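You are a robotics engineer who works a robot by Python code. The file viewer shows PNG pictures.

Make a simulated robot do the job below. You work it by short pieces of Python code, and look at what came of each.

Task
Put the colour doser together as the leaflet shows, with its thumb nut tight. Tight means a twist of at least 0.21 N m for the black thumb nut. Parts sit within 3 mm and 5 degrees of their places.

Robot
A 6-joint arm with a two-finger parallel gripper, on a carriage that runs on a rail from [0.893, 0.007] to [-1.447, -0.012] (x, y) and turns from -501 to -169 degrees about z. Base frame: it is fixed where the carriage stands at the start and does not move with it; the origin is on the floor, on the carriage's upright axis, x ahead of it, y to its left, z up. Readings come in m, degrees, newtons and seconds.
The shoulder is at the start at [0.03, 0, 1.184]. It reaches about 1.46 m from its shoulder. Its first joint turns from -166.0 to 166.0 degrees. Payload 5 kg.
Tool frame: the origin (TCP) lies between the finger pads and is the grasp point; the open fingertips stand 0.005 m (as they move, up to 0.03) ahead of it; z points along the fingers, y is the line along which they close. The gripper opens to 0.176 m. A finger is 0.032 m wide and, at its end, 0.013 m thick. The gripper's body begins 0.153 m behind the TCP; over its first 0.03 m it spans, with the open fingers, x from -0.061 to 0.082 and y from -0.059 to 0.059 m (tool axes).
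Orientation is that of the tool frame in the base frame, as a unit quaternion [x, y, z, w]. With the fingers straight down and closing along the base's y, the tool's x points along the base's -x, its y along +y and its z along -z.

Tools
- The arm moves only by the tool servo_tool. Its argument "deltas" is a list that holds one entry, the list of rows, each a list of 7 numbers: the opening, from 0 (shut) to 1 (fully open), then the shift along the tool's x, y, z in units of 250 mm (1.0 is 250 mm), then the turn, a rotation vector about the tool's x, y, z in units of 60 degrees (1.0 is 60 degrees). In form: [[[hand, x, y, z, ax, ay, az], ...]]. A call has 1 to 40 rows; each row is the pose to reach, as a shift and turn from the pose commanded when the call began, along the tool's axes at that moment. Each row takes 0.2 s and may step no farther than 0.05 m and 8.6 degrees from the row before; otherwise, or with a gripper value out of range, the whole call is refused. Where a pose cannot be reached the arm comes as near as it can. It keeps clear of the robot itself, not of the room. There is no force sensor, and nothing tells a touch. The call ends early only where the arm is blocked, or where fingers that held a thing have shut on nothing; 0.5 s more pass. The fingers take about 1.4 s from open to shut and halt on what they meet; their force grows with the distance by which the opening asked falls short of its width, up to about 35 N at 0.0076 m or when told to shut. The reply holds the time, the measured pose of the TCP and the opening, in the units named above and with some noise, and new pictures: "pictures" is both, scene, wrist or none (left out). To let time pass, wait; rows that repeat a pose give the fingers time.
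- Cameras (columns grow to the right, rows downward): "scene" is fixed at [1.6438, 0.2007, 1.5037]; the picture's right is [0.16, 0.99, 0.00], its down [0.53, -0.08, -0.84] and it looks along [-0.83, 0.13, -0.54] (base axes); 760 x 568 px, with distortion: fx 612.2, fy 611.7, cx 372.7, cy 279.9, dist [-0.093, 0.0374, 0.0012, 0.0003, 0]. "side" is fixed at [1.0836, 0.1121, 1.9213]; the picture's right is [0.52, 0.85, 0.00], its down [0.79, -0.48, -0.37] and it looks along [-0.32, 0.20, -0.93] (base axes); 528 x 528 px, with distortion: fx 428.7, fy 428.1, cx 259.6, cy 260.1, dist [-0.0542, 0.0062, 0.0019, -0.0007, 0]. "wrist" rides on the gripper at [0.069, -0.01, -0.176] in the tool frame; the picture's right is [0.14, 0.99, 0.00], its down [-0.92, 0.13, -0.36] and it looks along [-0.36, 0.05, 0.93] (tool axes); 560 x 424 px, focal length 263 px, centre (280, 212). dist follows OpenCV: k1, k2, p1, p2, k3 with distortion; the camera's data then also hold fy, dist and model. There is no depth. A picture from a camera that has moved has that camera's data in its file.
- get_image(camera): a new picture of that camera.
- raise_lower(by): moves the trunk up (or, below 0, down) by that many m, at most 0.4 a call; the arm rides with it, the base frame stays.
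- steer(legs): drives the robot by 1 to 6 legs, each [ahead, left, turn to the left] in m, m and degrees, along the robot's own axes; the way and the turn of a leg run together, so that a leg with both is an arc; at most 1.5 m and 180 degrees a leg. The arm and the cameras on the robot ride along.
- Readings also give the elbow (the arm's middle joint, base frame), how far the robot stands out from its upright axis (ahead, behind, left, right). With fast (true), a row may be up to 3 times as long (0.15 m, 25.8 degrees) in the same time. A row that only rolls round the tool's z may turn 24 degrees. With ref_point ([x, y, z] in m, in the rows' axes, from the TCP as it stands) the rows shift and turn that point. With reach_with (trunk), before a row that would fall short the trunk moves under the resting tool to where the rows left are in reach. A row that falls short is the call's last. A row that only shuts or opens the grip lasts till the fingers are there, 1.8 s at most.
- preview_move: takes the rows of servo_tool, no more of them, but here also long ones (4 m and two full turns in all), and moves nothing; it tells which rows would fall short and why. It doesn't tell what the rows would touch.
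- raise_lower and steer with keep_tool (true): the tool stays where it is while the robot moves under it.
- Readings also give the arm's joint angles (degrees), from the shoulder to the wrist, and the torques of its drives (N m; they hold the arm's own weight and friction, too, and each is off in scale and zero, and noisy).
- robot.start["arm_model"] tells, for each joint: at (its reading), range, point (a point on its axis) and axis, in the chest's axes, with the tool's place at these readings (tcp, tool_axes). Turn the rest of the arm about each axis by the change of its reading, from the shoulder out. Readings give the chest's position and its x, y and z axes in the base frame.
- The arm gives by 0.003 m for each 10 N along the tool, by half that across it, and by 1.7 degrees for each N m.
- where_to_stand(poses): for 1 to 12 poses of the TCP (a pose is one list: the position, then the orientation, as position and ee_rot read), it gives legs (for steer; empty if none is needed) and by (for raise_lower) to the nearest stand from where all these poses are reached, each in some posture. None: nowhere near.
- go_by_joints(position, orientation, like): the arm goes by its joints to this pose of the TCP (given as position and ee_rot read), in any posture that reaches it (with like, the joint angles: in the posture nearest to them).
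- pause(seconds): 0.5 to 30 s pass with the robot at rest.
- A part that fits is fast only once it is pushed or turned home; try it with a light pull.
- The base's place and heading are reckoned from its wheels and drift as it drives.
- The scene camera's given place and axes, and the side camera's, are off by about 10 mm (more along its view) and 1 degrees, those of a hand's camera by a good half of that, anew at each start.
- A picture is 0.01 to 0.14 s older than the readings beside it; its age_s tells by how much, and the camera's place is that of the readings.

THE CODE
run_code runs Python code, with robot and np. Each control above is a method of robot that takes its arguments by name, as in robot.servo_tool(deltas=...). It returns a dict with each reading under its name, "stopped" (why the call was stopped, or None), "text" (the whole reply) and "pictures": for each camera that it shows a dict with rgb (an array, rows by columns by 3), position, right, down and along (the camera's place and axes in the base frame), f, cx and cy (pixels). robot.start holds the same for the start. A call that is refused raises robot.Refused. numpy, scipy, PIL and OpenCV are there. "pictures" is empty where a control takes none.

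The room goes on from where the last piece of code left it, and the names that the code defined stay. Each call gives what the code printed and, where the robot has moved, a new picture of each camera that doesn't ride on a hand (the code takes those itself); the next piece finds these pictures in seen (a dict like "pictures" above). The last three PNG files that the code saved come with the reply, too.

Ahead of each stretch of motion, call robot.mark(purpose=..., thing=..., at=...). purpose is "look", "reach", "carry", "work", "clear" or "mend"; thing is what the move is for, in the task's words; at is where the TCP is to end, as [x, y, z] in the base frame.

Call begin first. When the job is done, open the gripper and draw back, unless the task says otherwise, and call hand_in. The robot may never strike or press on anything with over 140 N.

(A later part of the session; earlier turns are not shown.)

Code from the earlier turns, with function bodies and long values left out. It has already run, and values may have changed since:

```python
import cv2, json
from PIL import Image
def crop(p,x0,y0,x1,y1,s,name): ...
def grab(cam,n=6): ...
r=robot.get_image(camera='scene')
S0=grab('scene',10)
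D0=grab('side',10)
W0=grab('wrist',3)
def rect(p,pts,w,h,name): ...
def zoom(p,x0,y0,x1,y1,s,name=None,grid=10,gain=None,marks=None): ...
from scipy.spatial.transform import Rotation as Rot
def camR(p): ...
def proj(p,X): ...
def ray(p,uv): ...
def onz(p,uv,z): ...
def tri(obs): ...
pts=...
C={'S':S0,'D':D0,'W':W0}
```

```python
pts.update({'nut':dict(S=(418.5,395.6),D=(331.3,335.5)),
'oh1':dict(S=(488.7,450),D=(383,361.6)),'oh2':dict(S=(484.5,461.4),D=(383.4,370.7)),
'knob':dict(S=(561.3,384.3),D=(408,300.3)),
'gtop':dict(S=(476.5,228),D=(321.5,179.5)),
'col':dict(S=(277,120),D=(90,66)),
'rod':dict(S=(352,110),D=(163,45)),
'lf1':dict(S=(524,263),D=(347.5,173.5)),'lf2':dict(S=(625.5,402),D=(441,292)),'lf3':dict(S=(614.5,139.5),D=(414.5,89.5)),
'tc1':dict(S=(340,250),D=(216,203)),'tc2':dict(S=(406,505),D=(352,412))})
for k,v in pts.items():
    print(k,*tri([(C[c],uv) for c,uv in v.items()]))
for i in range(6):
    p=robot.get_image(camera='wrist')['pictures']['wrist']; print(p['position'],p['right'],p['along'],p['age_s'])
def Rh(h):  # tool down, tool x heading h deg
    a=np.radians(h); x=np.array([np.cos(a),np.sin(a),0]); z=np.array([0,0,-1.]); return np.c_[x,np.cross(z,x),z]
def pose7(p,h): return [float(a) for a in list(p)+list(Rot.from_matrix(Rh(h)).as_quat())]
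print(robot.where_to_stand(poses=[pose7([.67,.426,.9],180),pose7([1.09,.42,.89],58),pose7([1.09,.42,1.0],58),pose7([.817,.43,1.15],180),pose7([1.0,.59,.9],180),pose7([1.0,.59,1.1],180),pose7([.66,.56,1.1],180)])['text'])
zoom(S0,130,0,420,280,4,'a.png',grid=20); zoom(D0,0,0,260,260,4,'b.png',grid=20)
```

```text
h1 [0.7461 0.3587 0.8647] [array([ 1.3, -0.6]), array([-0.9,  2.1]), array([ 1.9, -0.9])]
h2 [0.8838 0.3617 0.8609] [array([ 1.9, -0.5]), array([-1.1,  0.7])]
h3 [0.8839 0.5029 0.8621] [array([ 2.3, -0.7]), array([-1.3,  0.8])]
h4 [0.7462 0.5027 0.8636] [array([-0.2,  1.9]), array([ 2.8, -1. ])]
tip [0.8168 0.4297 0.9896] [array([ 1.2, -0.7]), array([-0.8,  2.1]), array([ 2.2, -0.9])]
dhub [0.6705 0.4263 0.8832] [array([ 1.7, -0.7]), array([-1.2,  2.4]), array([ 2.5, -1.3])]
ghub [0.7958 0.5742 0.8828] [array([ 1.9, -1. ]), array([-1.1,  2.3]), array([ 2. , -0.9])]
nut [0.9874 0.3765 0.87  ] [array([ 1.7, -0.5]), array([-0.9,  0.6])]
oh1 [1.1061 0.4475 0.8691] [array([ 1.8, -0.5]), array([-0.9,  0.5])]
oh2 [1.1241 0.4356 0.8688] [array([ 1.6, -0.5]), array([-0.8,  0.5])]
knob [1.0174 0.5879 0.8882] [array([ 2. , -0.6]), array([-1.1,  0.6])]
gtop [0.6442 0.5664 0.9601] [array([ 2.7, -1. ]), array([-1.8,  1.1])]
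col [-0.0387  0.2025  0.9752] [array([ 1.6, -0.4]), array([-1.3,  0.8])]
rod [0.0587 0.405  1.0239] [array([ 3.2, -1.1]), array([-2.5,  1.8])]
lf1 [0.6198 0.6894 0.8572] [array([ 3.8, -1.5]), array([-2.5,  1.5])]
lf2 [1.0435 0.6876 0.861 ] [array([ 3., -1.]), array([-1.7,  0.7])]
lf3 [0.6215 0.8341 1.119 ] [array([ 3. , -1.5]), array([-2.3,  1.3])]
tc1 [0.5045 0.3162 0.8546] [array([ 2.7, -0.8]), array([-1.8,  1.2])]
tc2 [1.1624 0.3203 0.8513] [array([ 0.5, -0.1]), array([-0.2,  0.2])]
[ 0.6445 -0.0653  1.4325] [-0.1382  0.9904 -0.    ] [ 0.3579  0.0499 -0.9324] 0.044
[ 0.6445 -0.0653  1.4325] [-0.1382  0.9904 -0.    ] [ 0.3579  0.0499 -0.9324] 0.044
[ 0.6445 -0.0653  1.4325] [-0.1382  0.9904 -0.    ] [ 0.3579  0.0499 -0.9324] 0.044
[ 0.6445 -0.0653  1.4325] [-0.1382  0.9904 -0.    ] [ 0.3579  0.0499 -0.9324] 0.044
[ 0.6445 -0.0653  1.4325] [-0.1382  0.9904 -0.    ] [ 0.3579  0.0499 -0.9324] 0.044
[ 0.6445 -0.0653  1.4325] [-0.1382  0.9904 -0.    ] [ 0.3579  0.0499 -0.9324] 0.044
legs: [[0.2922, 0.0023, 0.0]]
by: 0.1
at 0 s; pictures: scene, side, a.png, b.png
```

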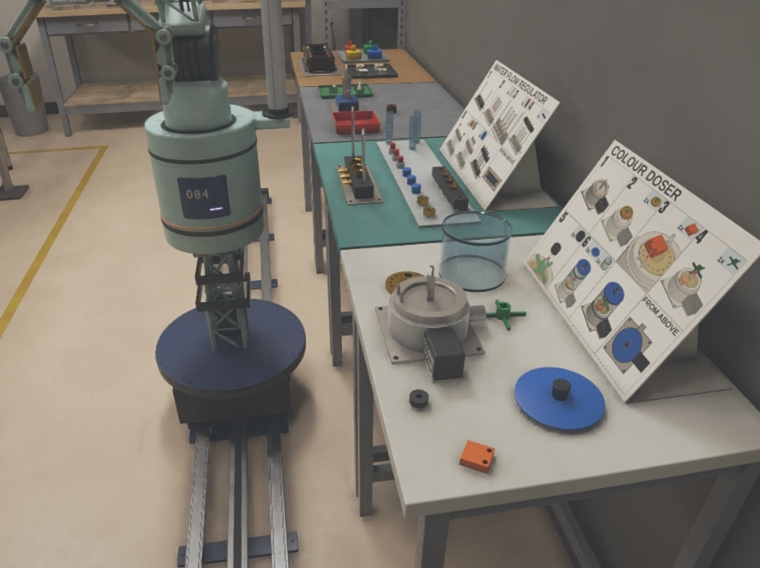

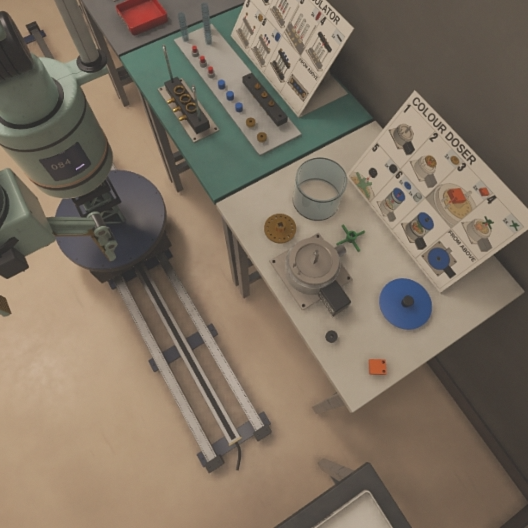

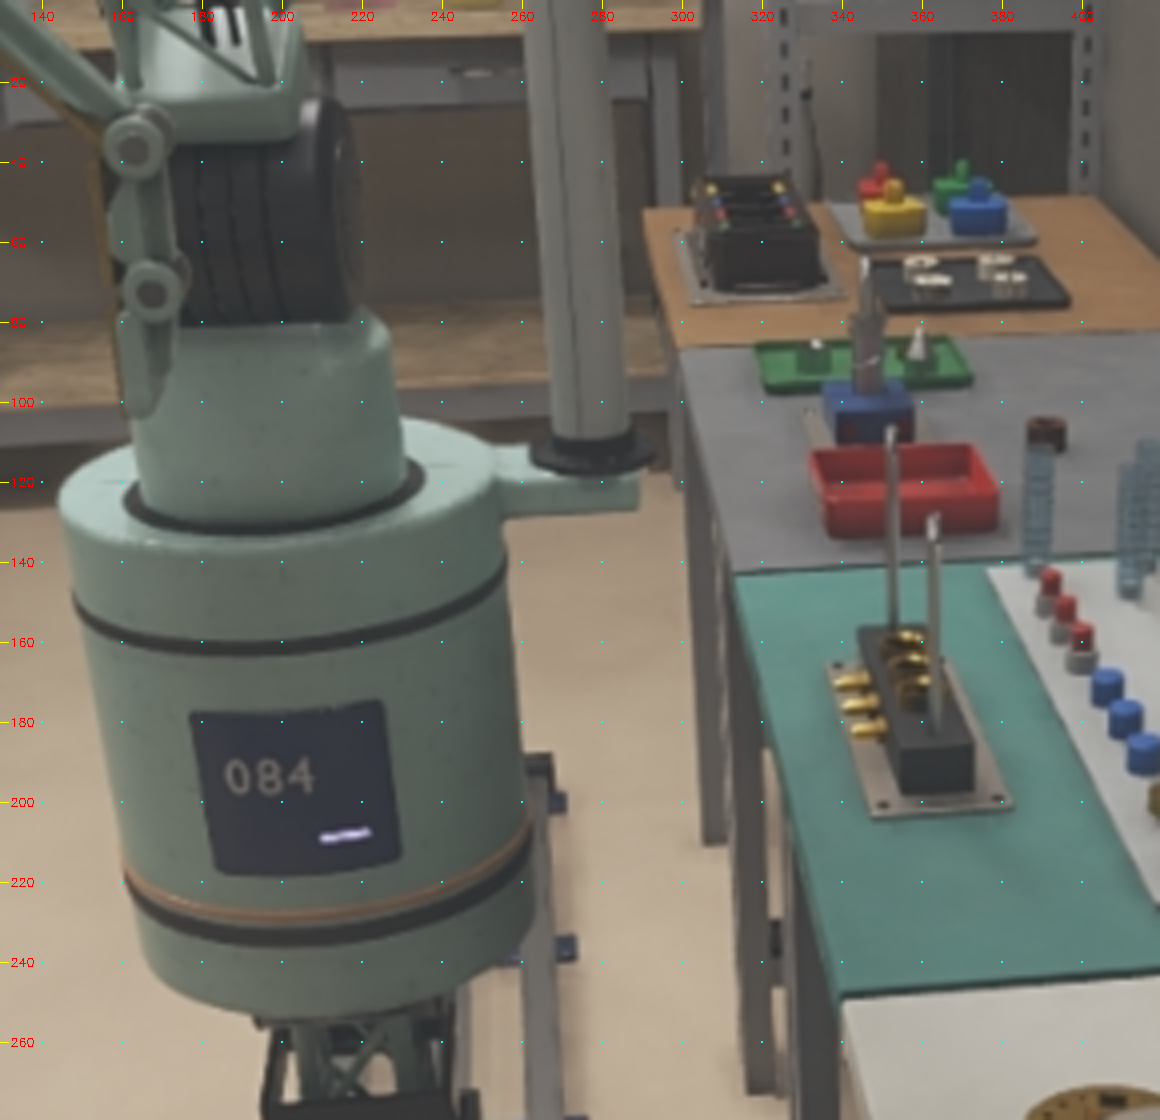

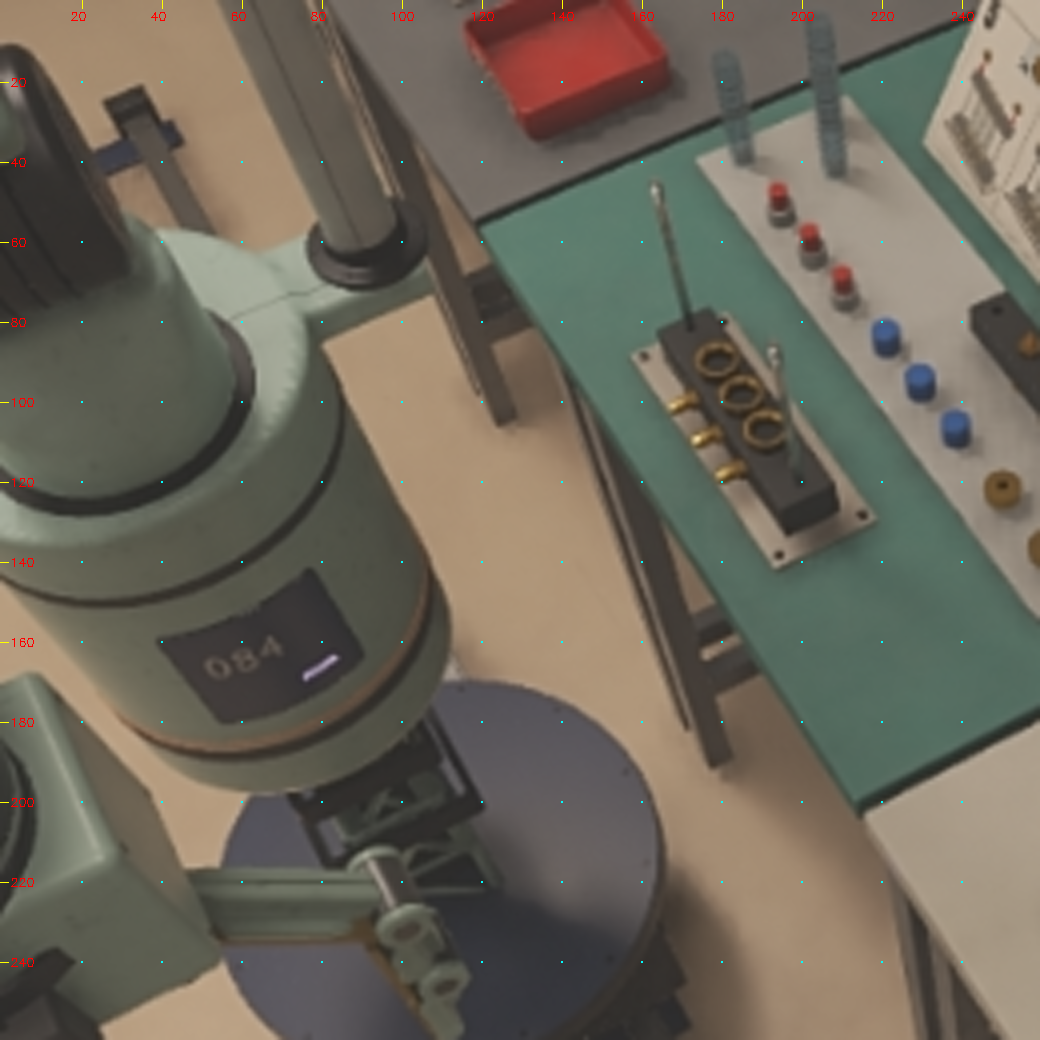

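```python
robot.mark(purpose="reach",thing="brass dosing disc of the colour doser",at=[0.67,0.426,0.895])
r=robot.steer(legs=[[0.25,0.002,0]])
print(r['text'])
W1=grab('wrist',3)
print(W1['position'],W1['right'],W1['down'],W1['along'])
zoom(W1,0,0,560,424,2,'a.png',grid=50)
```

```text
time: 2.3
position: [0.9655, -0.05, 1.2567]
ee_rot: [-0.001, 1.0, -0.001, -0.001]
grip_width: 0.1758
joint angles: [4.6, 19.1, 0.0, 100.5, 0.0, 60.4, -4.6]
joint torques: [1.35, -54.85, -1.04, -17.95, 0.05, -0.36, -0.08]
elbow: [0.5372, -0.0172, 1.7823]
trunk travel left (down, up): [-0.151, 0.199]
robot x, y, heading: [0.2487, 0.002, 0.0]
stands out: [0.872, 1.929, 0.399, 0.247]
chest position: [0.2508, 0.0026, 1.1847]
chest axes: [[1.0, 0.0041, 0.0], [-0.0041, 1.0, -0.0002], [0.0, 0.0002, 1.0]]
[ 0.8967 -0.0616  1.4341] [-0.1413  0.9899 -0.001 ] [0.9225 0.132  0.3628] [ 0.3593  0.0503 -0.9319]
at 2 s; pictures: scene, side, a.png
```

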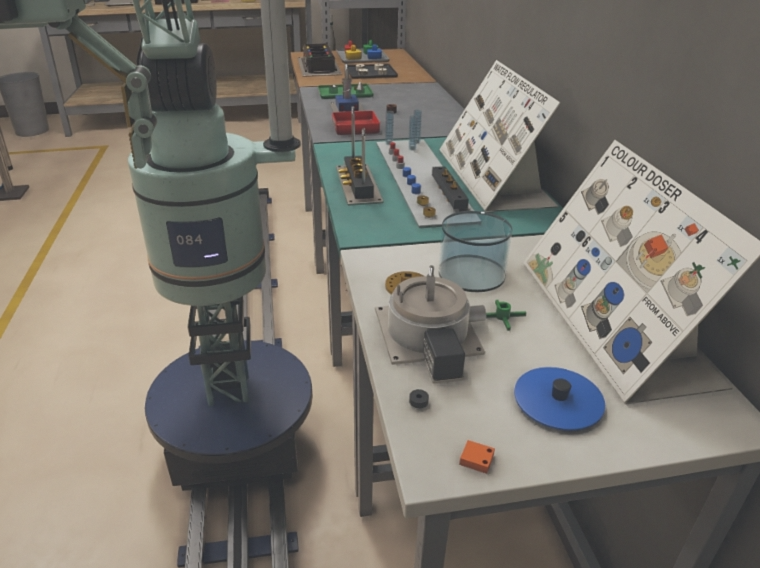

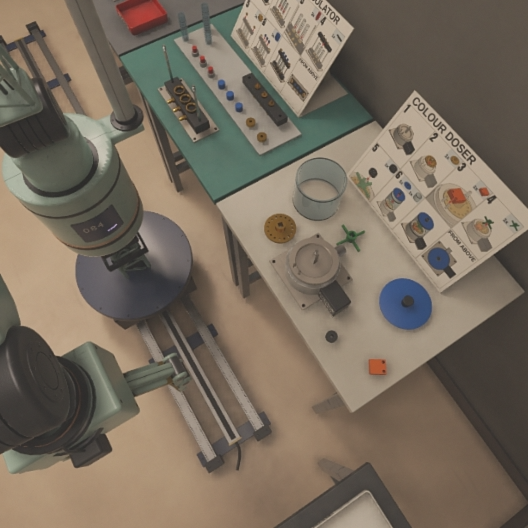

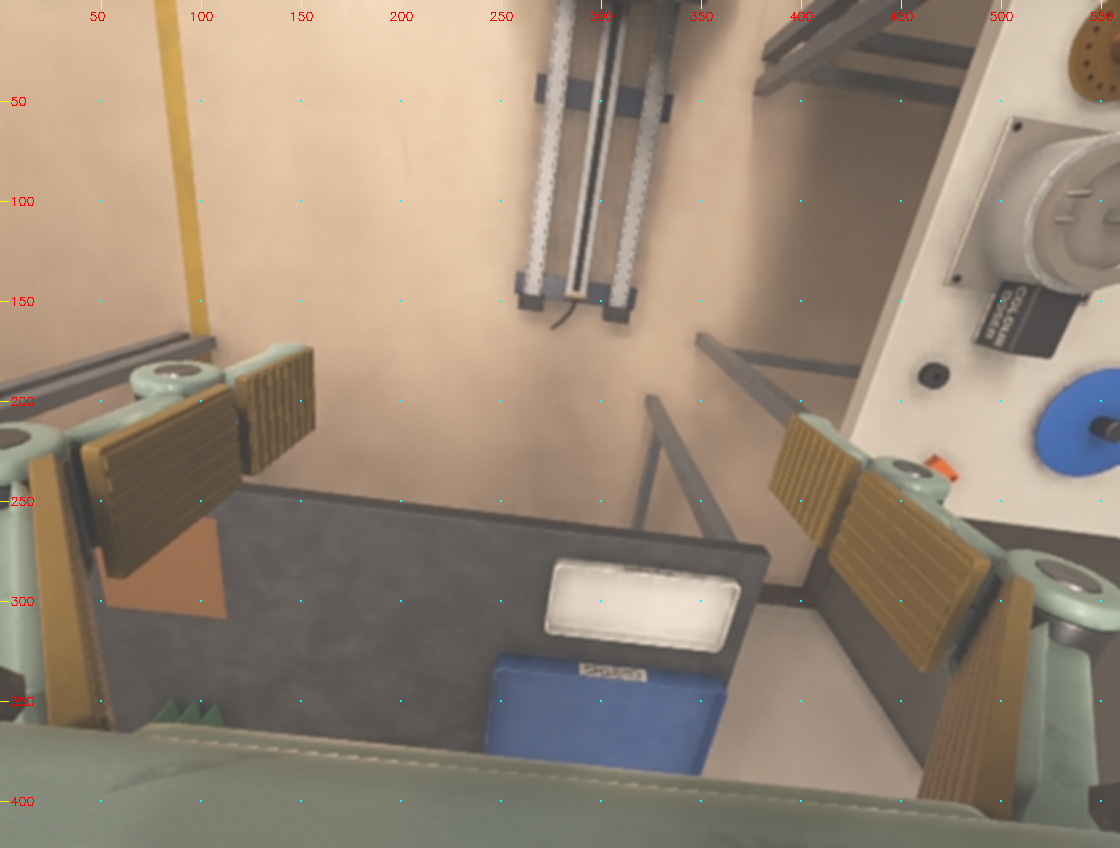

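```python
cmd=dict(p=np.array([0.9655,-0.051,1.2567]),R=Rh(180.15),g=1.0)
GW=0.176
LOG=[]
def send(poses,show=True,**kw):
    # poses: list of (p,R,g) in my command frame
    rows=[]
    for p,R,g in poses:
        d=cmd['R'].T@(np.array(p)-cmd['p'])/0.25
        rv=np.degrees(Rot.from_matrix(cmd['R'].T@R).as_rotvec())/60
        rows.append([float(g)]+[float(a) for a in d]+[float(a) for a in rv])
    r=robot.servo_tool(deltas=[rows],**kw)
    cmd.update(p=np.array(poses[-1][0],float),R=poses[-1][1],g=poses[-1][2])
    e=(np.array(r['position'])-cmd['p'])*1000
    er=np.degrees(Rot.from_matrix(Rot.from_quat(r['ee_rot']).as_matrix()@cmd['R'].T).as_rotvec())
    LOG.append((dict(cmd),r))
    if show: print('t',r['time'],'cmd',cmd['p'],'h %.1f'%head(),'err mm',e.round(1),'deg',er.round(2),'grip',r['grip_width'],'stop',r['stopped'],'\n   q',r['joint angles'],'tau',r['joint torques'],'trunk',r['trunk travel left (down, up)'])
    if r['stopped']: print(r['text'])
    return r
def head(): return np.degrees(np.arctan2(cmd['R'][1,0],cmd['R'][0,0]))%360
def path(to,h=None,w=None,via=(),v=0.04,dth=7.5,n=None,gfrac=(0,1),hfrac=(0,1),R1=None):
    # Bezier through control points, eased; h: unwrapped heading
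    ctrl=np.array([cmd['p']]+list(via)+[to],float)
    def bez(t):
        c=ctrl.copy()
        while len(c)>1: c=c[:-1]*(1-t)+c[1:]*t
        return c[0]
    T=np.linspace(0,1,400); B=np.array([bez(t) for t in T]); L=np.r_[0,np.cumsum(np.linalg.norm(np.diff(B,axis=0),axis=1))]
    h0=head(); h=h0 if h is None else h
    g0=cmd['g']; g1=g0 if w is None else w/GW
    N=n or 2
    while True:
        t=np.arange(1,N+1)/N; s=0.5*t+0.5*(3*t*t-2*t**3)
        P=np.array([[np.interp(a*L[-1],L,B[:,k]) for k in range(3)] for a in s])
        H=h0+(h-h0)*np.clip((s-hfrac[0])/(hfrac[1]-hfrac[0]),0,1)
        if n or (np.linalg.norm(np.diff(np.r_[[cmd['p']],P],axis=0),axis=1).max()<=v and np.abs(np.diff(np.r_[h0,H])).max()<=dth): break
        N+=1
    G=g0+(g1-g0)*np.clip((t-gfrac[0])/(gfrac[1]-gfrac[0]),0,1)
    return [(P[i],Rh(H[i]),G[i]) for i in range(N)]
def go(to,**kw): return send(path(to,**kw))
V={}
def shot(name,n=3):
    p=grab('wrist',n); p['tp']=cmd['p'].copy(); p['tR']=cmd['R'].copy(); V[name]=p; return p
go([0.86,0.30,1.14],h=180,w=0.11,via=[[0.92,0.13,1.21]]); shot('a')
go([0.765,0.415,1.06],w=0.08,via=[[0.825,0.385,1.10]]); shot('b')
zoom(V['a'],0,0,560,424,2,'a.png',grid=50);zoom(V['b'],0,0,560,424,2,'b.png',grid=50)
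```

```text
t 5.2 cmd [0.86 0.3  1.14] h 180.0 err mm [ 0.7  1.  -2. ] deg [-0.11  0.    0.  ] grip 0.1103 stop None 
   q [-27.2, 22.0, 0.0, 112.6, -0.3, 45.5, 27.7] tau [1.67, -52.67, 0.48, -15.92, 0.15, -0.14, -0.19] trunk [-0.151, 0.199]
t 6.8 cmd [0.765 0.415 1.06 ] h 180.0 err mm [0.1 0.7 0.2] deg [-0.11 -0.11  0.11] grip 0.0797 stop None 
   q [-40.3, 26.0, 0.0, 118.2, -0.2, 35.8, 40.6] tau [-0.19, -58.01, 0.17, -14.1, -0.2, -0.24, 0.16] trunk [-0.151, 0.199]
at 7 s; pictures: scene, side, a.png, b.png
```

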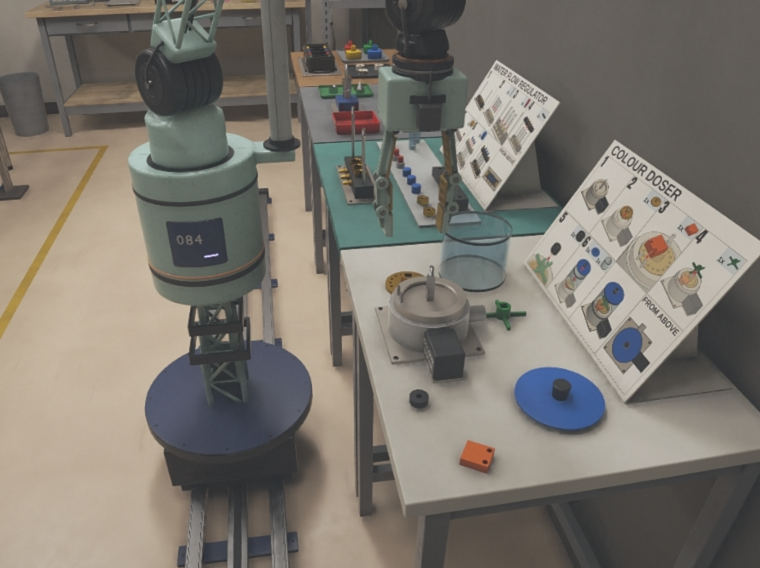

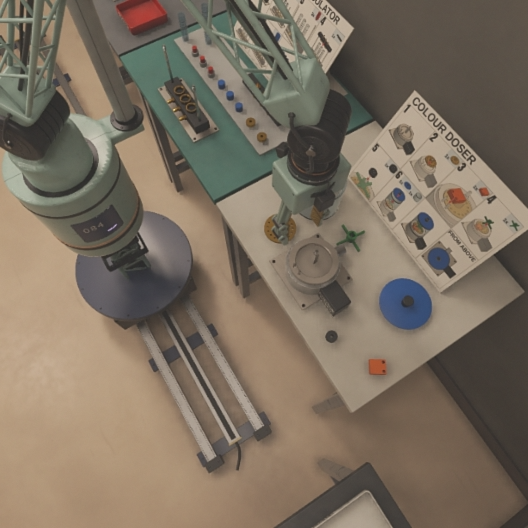

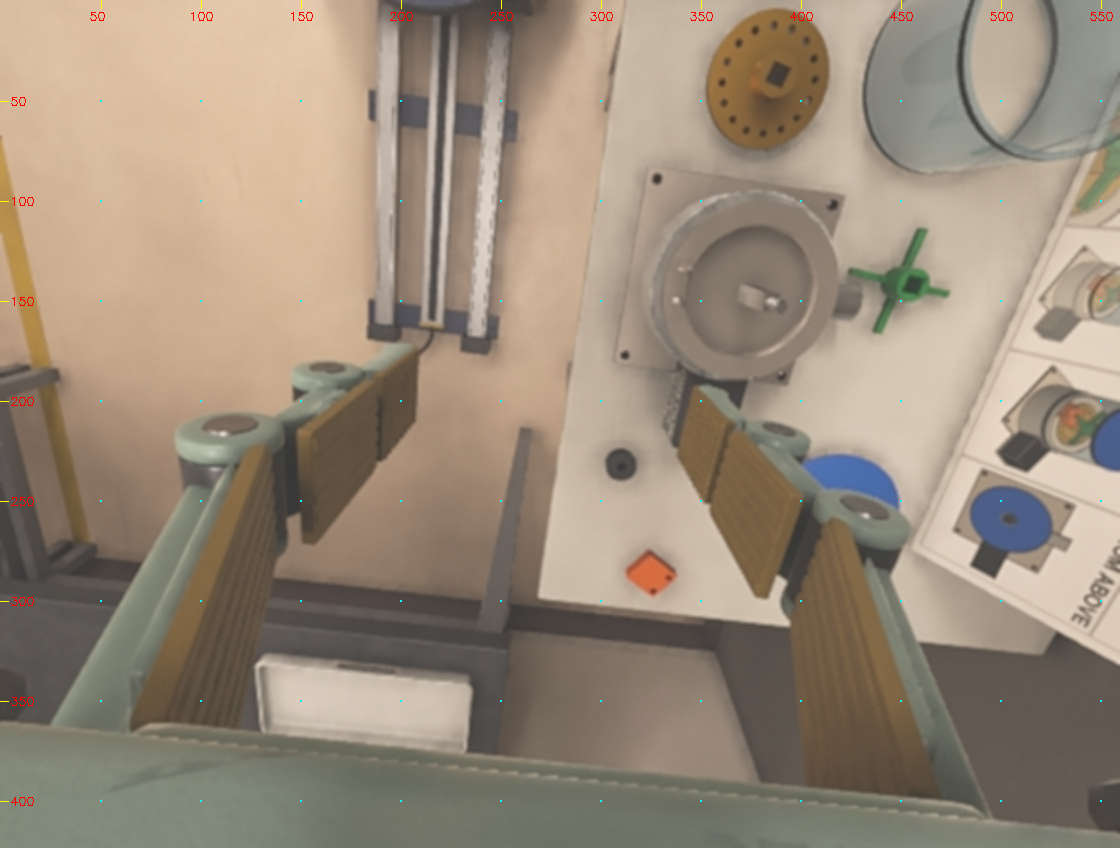

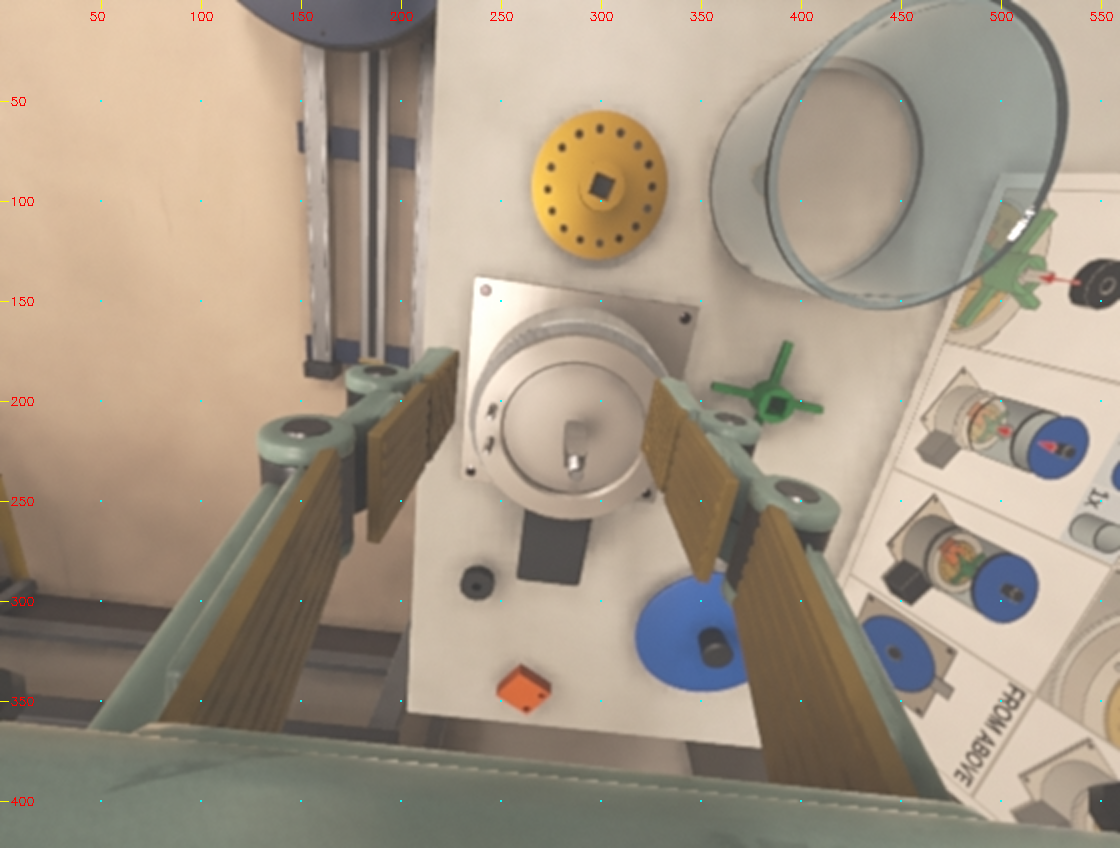

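```python
SB=grab('scene',5); DB=grab('side',5); SB['tp']=cmd['p'].copy()
go([0.672,0.425,0.965],w=0.052,via=[[0.69,0.425,1.03]]); shot('c')
SC=grab('scene',5); DC=grab('side',5)
zoom(V['c'],0,0,560,424,2,'a.png',grid=50)
zoom(V['b'],225,130,365,270,8,'b.png',gain=1)
zoom(V['a'],300,75,440,205,8,'c.png',gain=1)
```

```text
t 8.2 cmd [0.672 0.425 0.965] h 180.0 err mm [-1.7  0.8  1.4] deg [-0.34  0.11  0.  ] grip 0.0514 stop None 
   q [-47.4, 30.3, 0.0, 128.7, -0.5, 21.2, 48.1] tau [1.14, -55.97, -0.92, -10.0, -0.12, -0.25, -0.02] trunk [-0.151, 0.199]
at 8 s; pictures: scene, side, a.png, b.png, c.png
```

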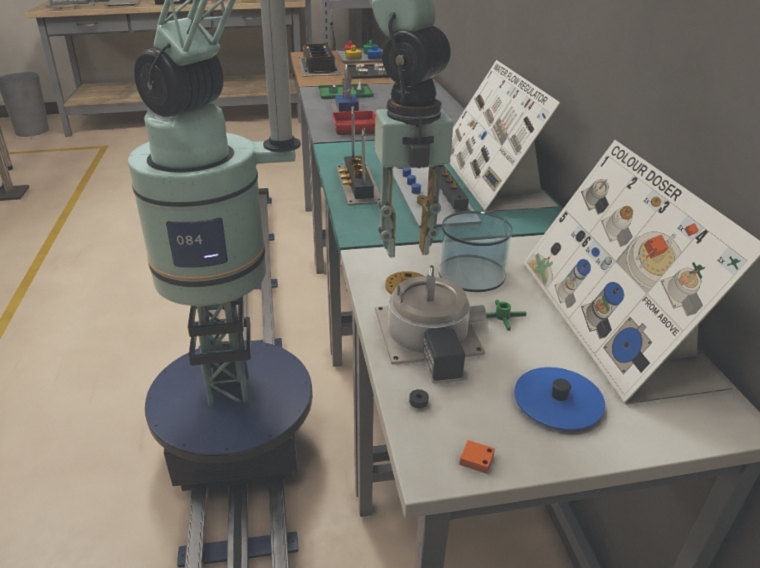

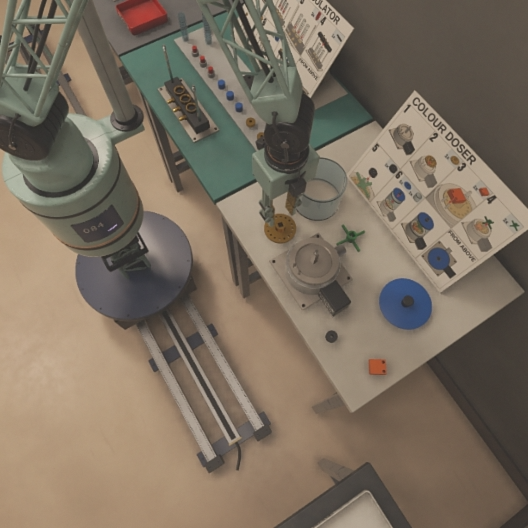

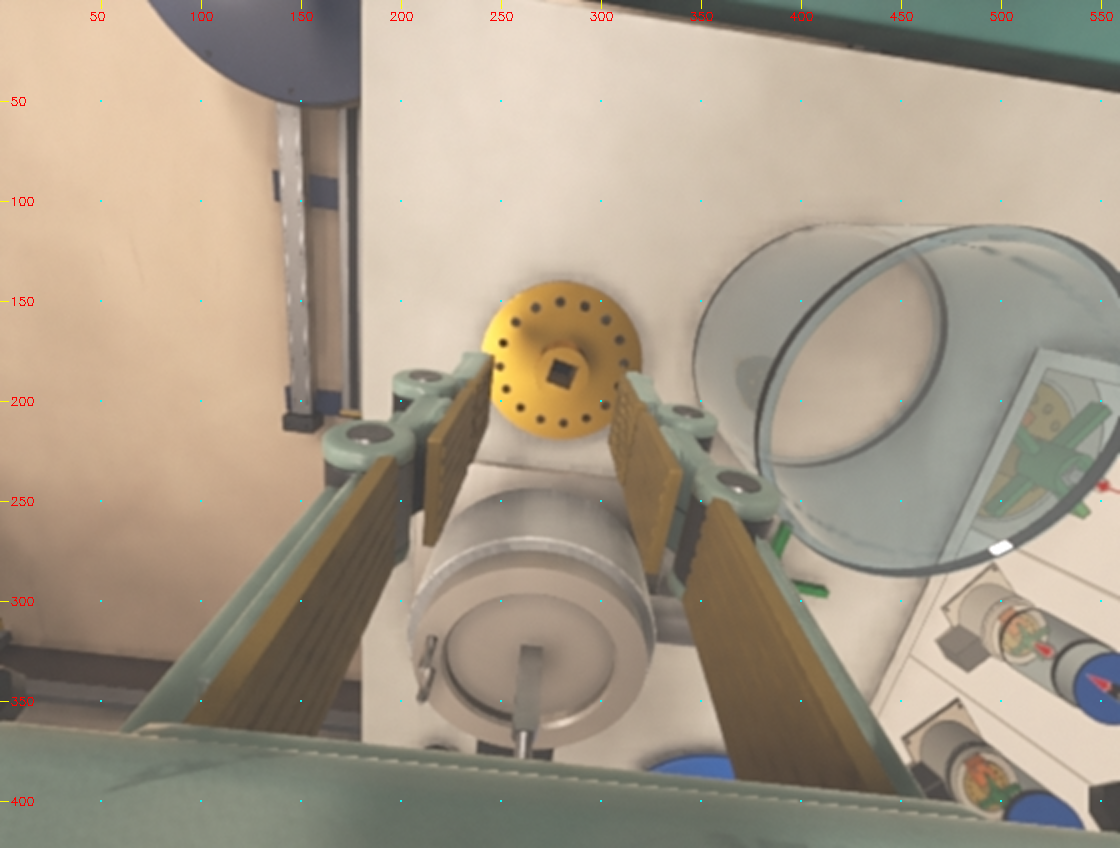

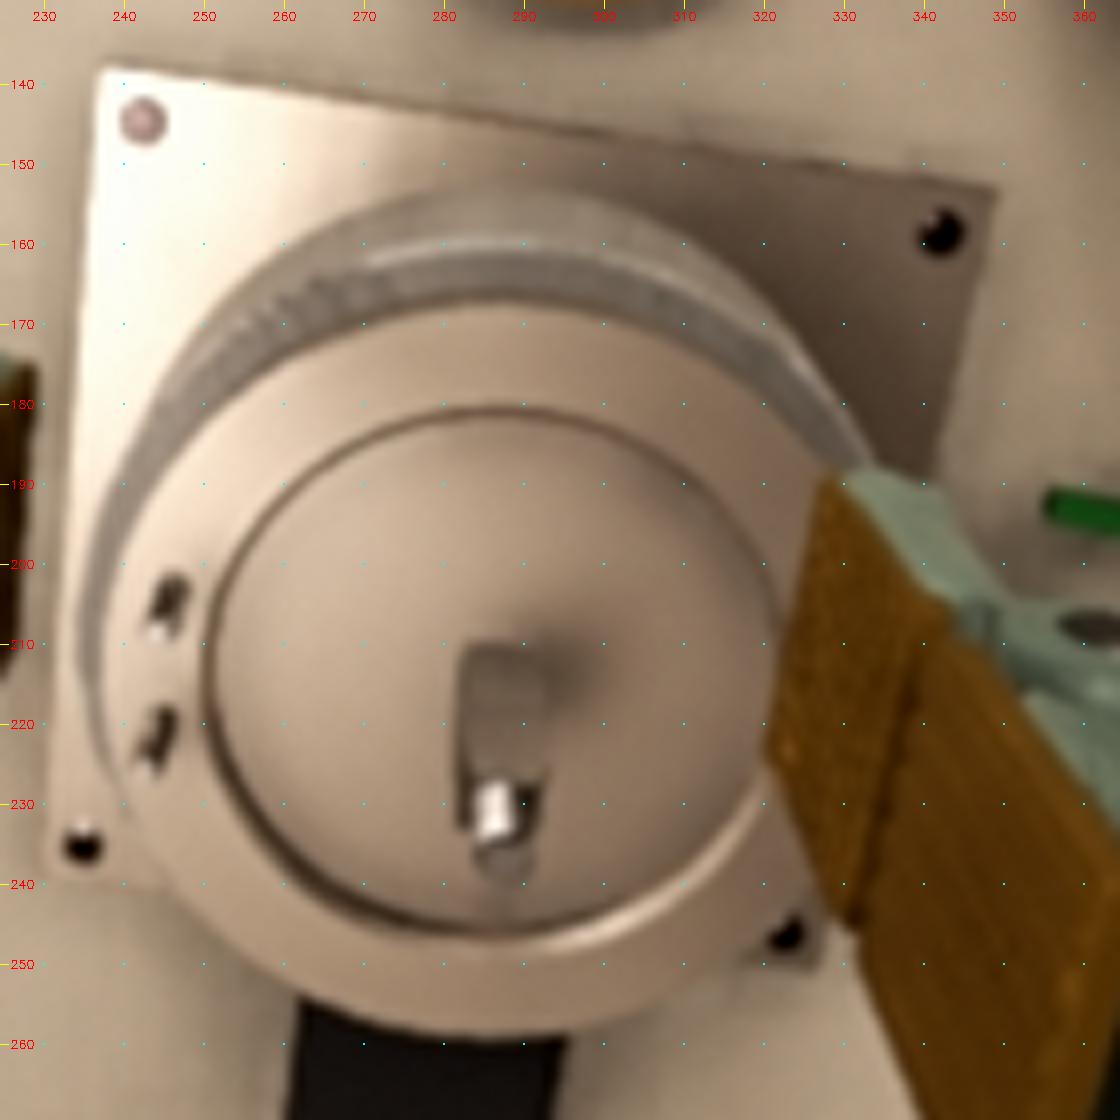

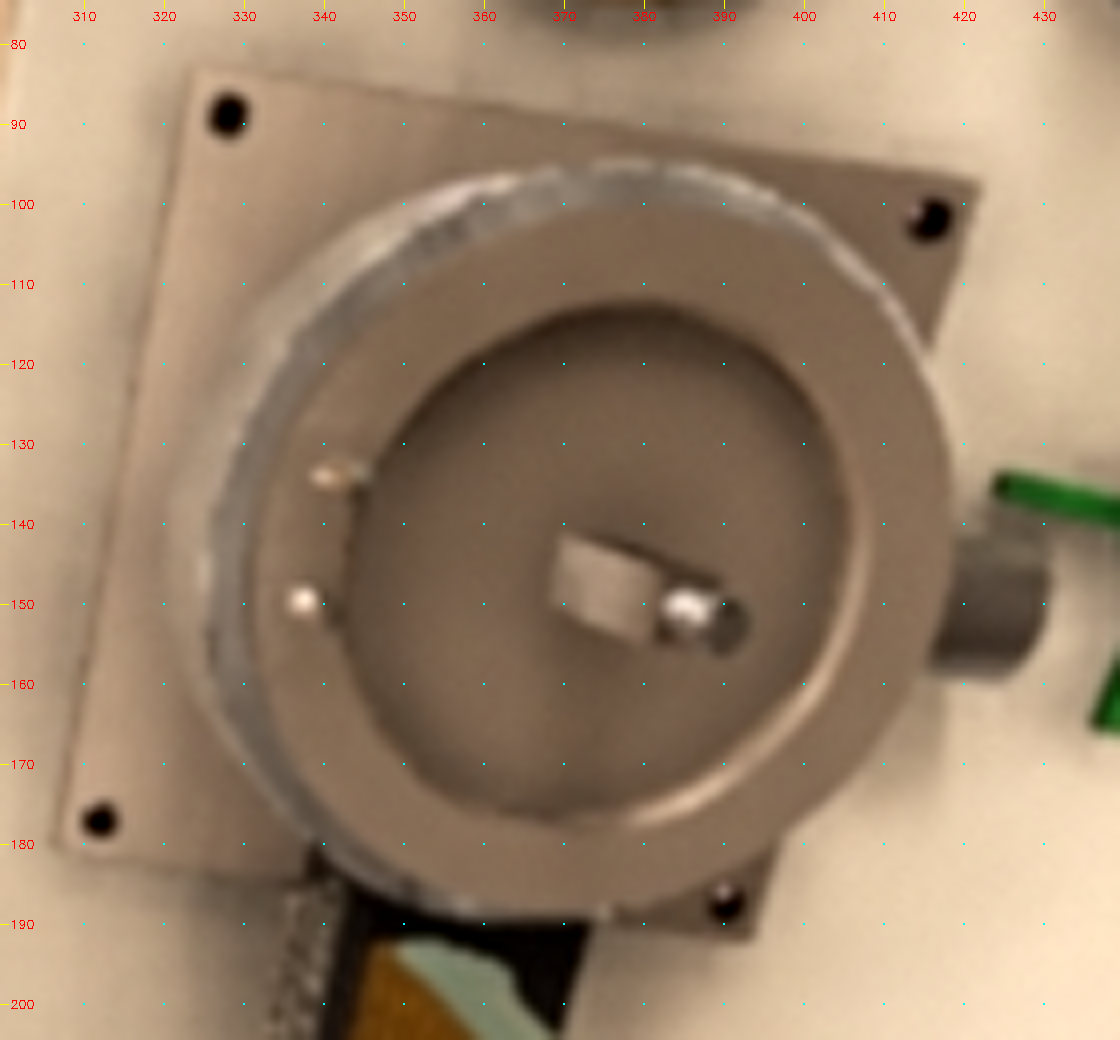

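```python
AM=robot.start['arm_model']
def FK(q):
    p=np.array(AM['tcp'],float); R=np.array(AM['tool_axes'],float).T
    for i in range(6,-1,-1):
        a=np.array(AM['axis'][i],float)
        if np.linalg.norm(a)<.5: continue
        Q=Rot.from_rotvec(a/np.linalg.norm(a)*np.radians(q[i]-AM['at'][i])).as_matrix(); o=np.array(AM['point'][i])
        p=o+Q@(p-o); R=Q@R
    return p,R
Rc0=Rh(180).T@camR(W0)   # nominal camera in tool
print(Rc0.T)
for (c,r),k in zip(LOG,'abc'):
    p,R=FK(r['joint angles'])
    print('chest',r['chest position'],r['chest axes'][0],r['robot x, y, heading'])
    print(' cmd-FK',(c['p']-p),'FKrot',np.degrees(Rot.from_matrix(R@c['R'].T).as_rotvec()).round(2),'camrot',np.degrees(Rot.from_matrix(camR(V[k])@Rc0.T@c['R'].T).as_rotvec()).round(2),'cam in tool',c['R'].T@(V[k]['position']-c['p']))
zoom(V['c'],225,130,335,230,10,'a.png',gain=1)
zoom(V['c'],195,230,335,390,7,'b.png',gain=1)
zoom(SC,360,160,470,300,8,'c.png',gain=1)
```

```text
[[ 0.1382  0.9904  0.    ]
 [-0.9235  0.1289 -0.3614]
 [-0.3579  0.0499  0.9324]]
chest [0.2511, 0.0024, 1.1847] [1.0, 0.004, 0.0] [0.249, 0.002, 0.0]
 cmd-FK [0.2505 0.0036 1.1858] FKrot [-0.24 -0.01 -0.29] camrot [-0.21 -0.05 -0.  ] cam in tool [ 0.0702 -0.0092 -0.1754]
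chest [0.2512, 0.0022, 1.1847] [1.0, 0.004, -0.0001] [0.249, 0.0019, 0.0]
 cmd-FK [0.2489 0.0037 1.1841] FKrot [-0.09 -0.08 -0.14] camrot [-0.07 -0.23  0.07] cam in tool [ 0.0692 -0.0096 -0.1761]
chest [0.251, 0.0021, 1.1847] [1.0, 0.004, 0.0001] [0.249, 0.0019, 0.0]
 cmd-FK [0.2514 0.0018 1.1829] FKrot [-0.27 -0.   -0.23] camrot [-0.23 -0.07 -0.07] cam in tool [ 0.071  -0.008  -0.1762]
at 8 s; pictures: a.png, b.png, c.png
```

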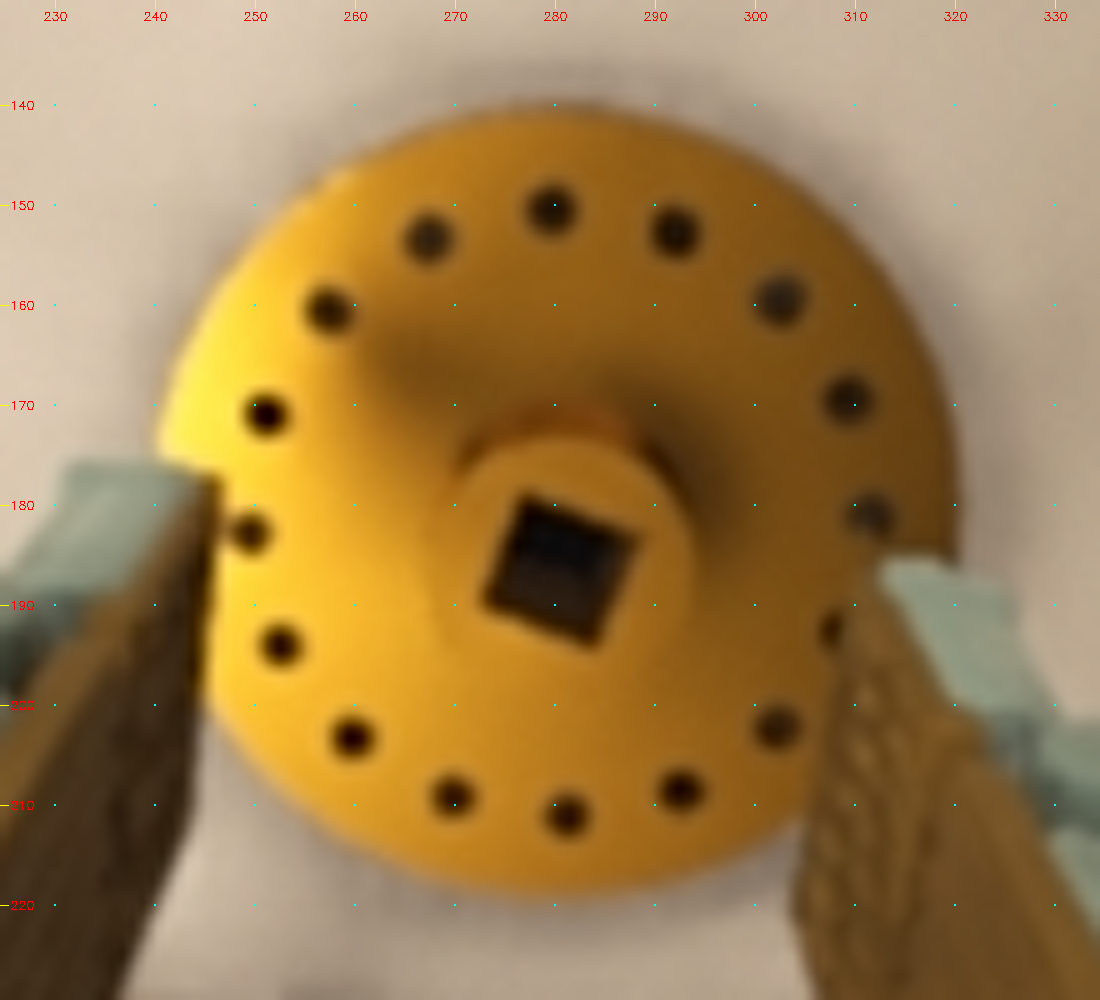

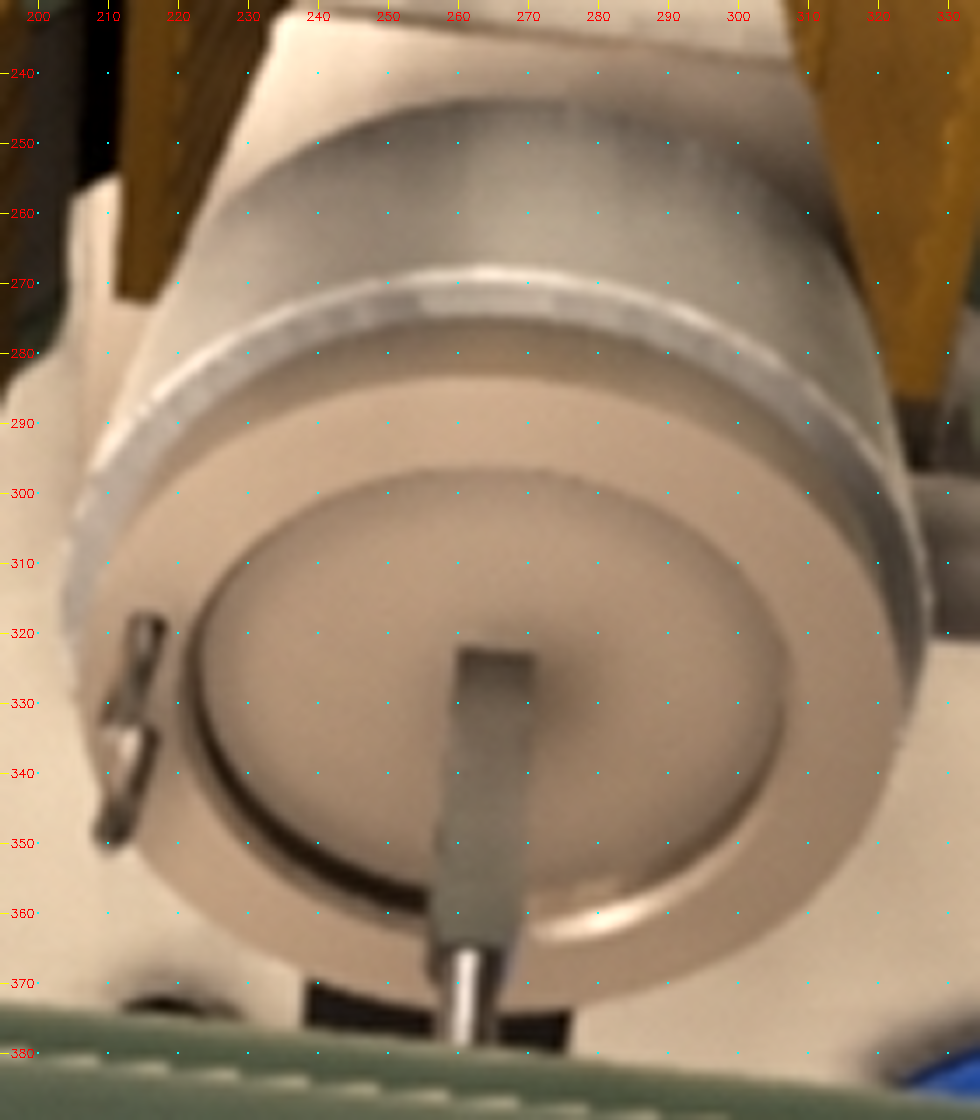

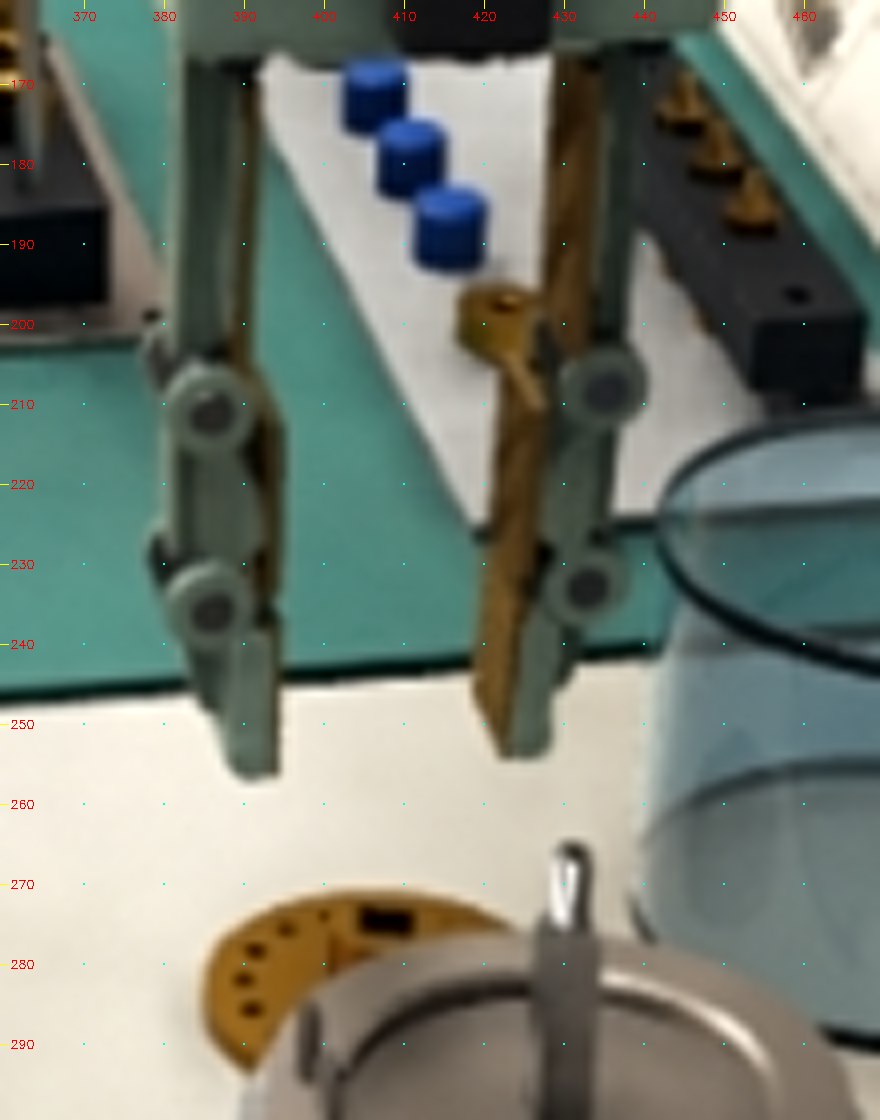

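```python
def tile(ims,name,cols=2):
    h=max(i.shape[0] for i in ims); w=max(i.shape[1] for i in ims)
    rows=(len(ims)+cols-1)//cols; T=np.zeros((rows*h,cols*w,3),np.uint8)
    for k,i in enumerate(ims): T[k//cols*h:k//cols*h+i.shape[0],k%cols*w:k%cols*w+i.shape[1]]=i
    Image.fromarray(T).save(name)
tile([zoom(W0,110,162,170,242,7,gain=.8),zoom(W0,375,197,435,277,7,gain=.8),zoom(V['a'],170,162,230,242,7,gain=.8),zoom(V['a'],325,182,385,262,7,gain=.8),
 zoom(V['b'],185,162,245,242,7,gain=.8),zoom(V['b'],305,177,365,257,7,gain=.8)],'a.png',3)
tile([zoom(V['a'],295,215,345,305,9,gain=.8),zoom(V['b'],222,272,282,362,9,gain=.8)],'b.png')
tile([zoom(V['a'],418,106,482,172,9,gain=.8),zoom(V['b'],350,163,414,229,9,gain=.8),zoom(V['a'],345,0,420,80,8,gain=.8),zoom(V['b'],262,50,337,135,8,gain=.8)],'c.png')
```

```text
at 8 s; pictures: a.png, b.png, c.png
```

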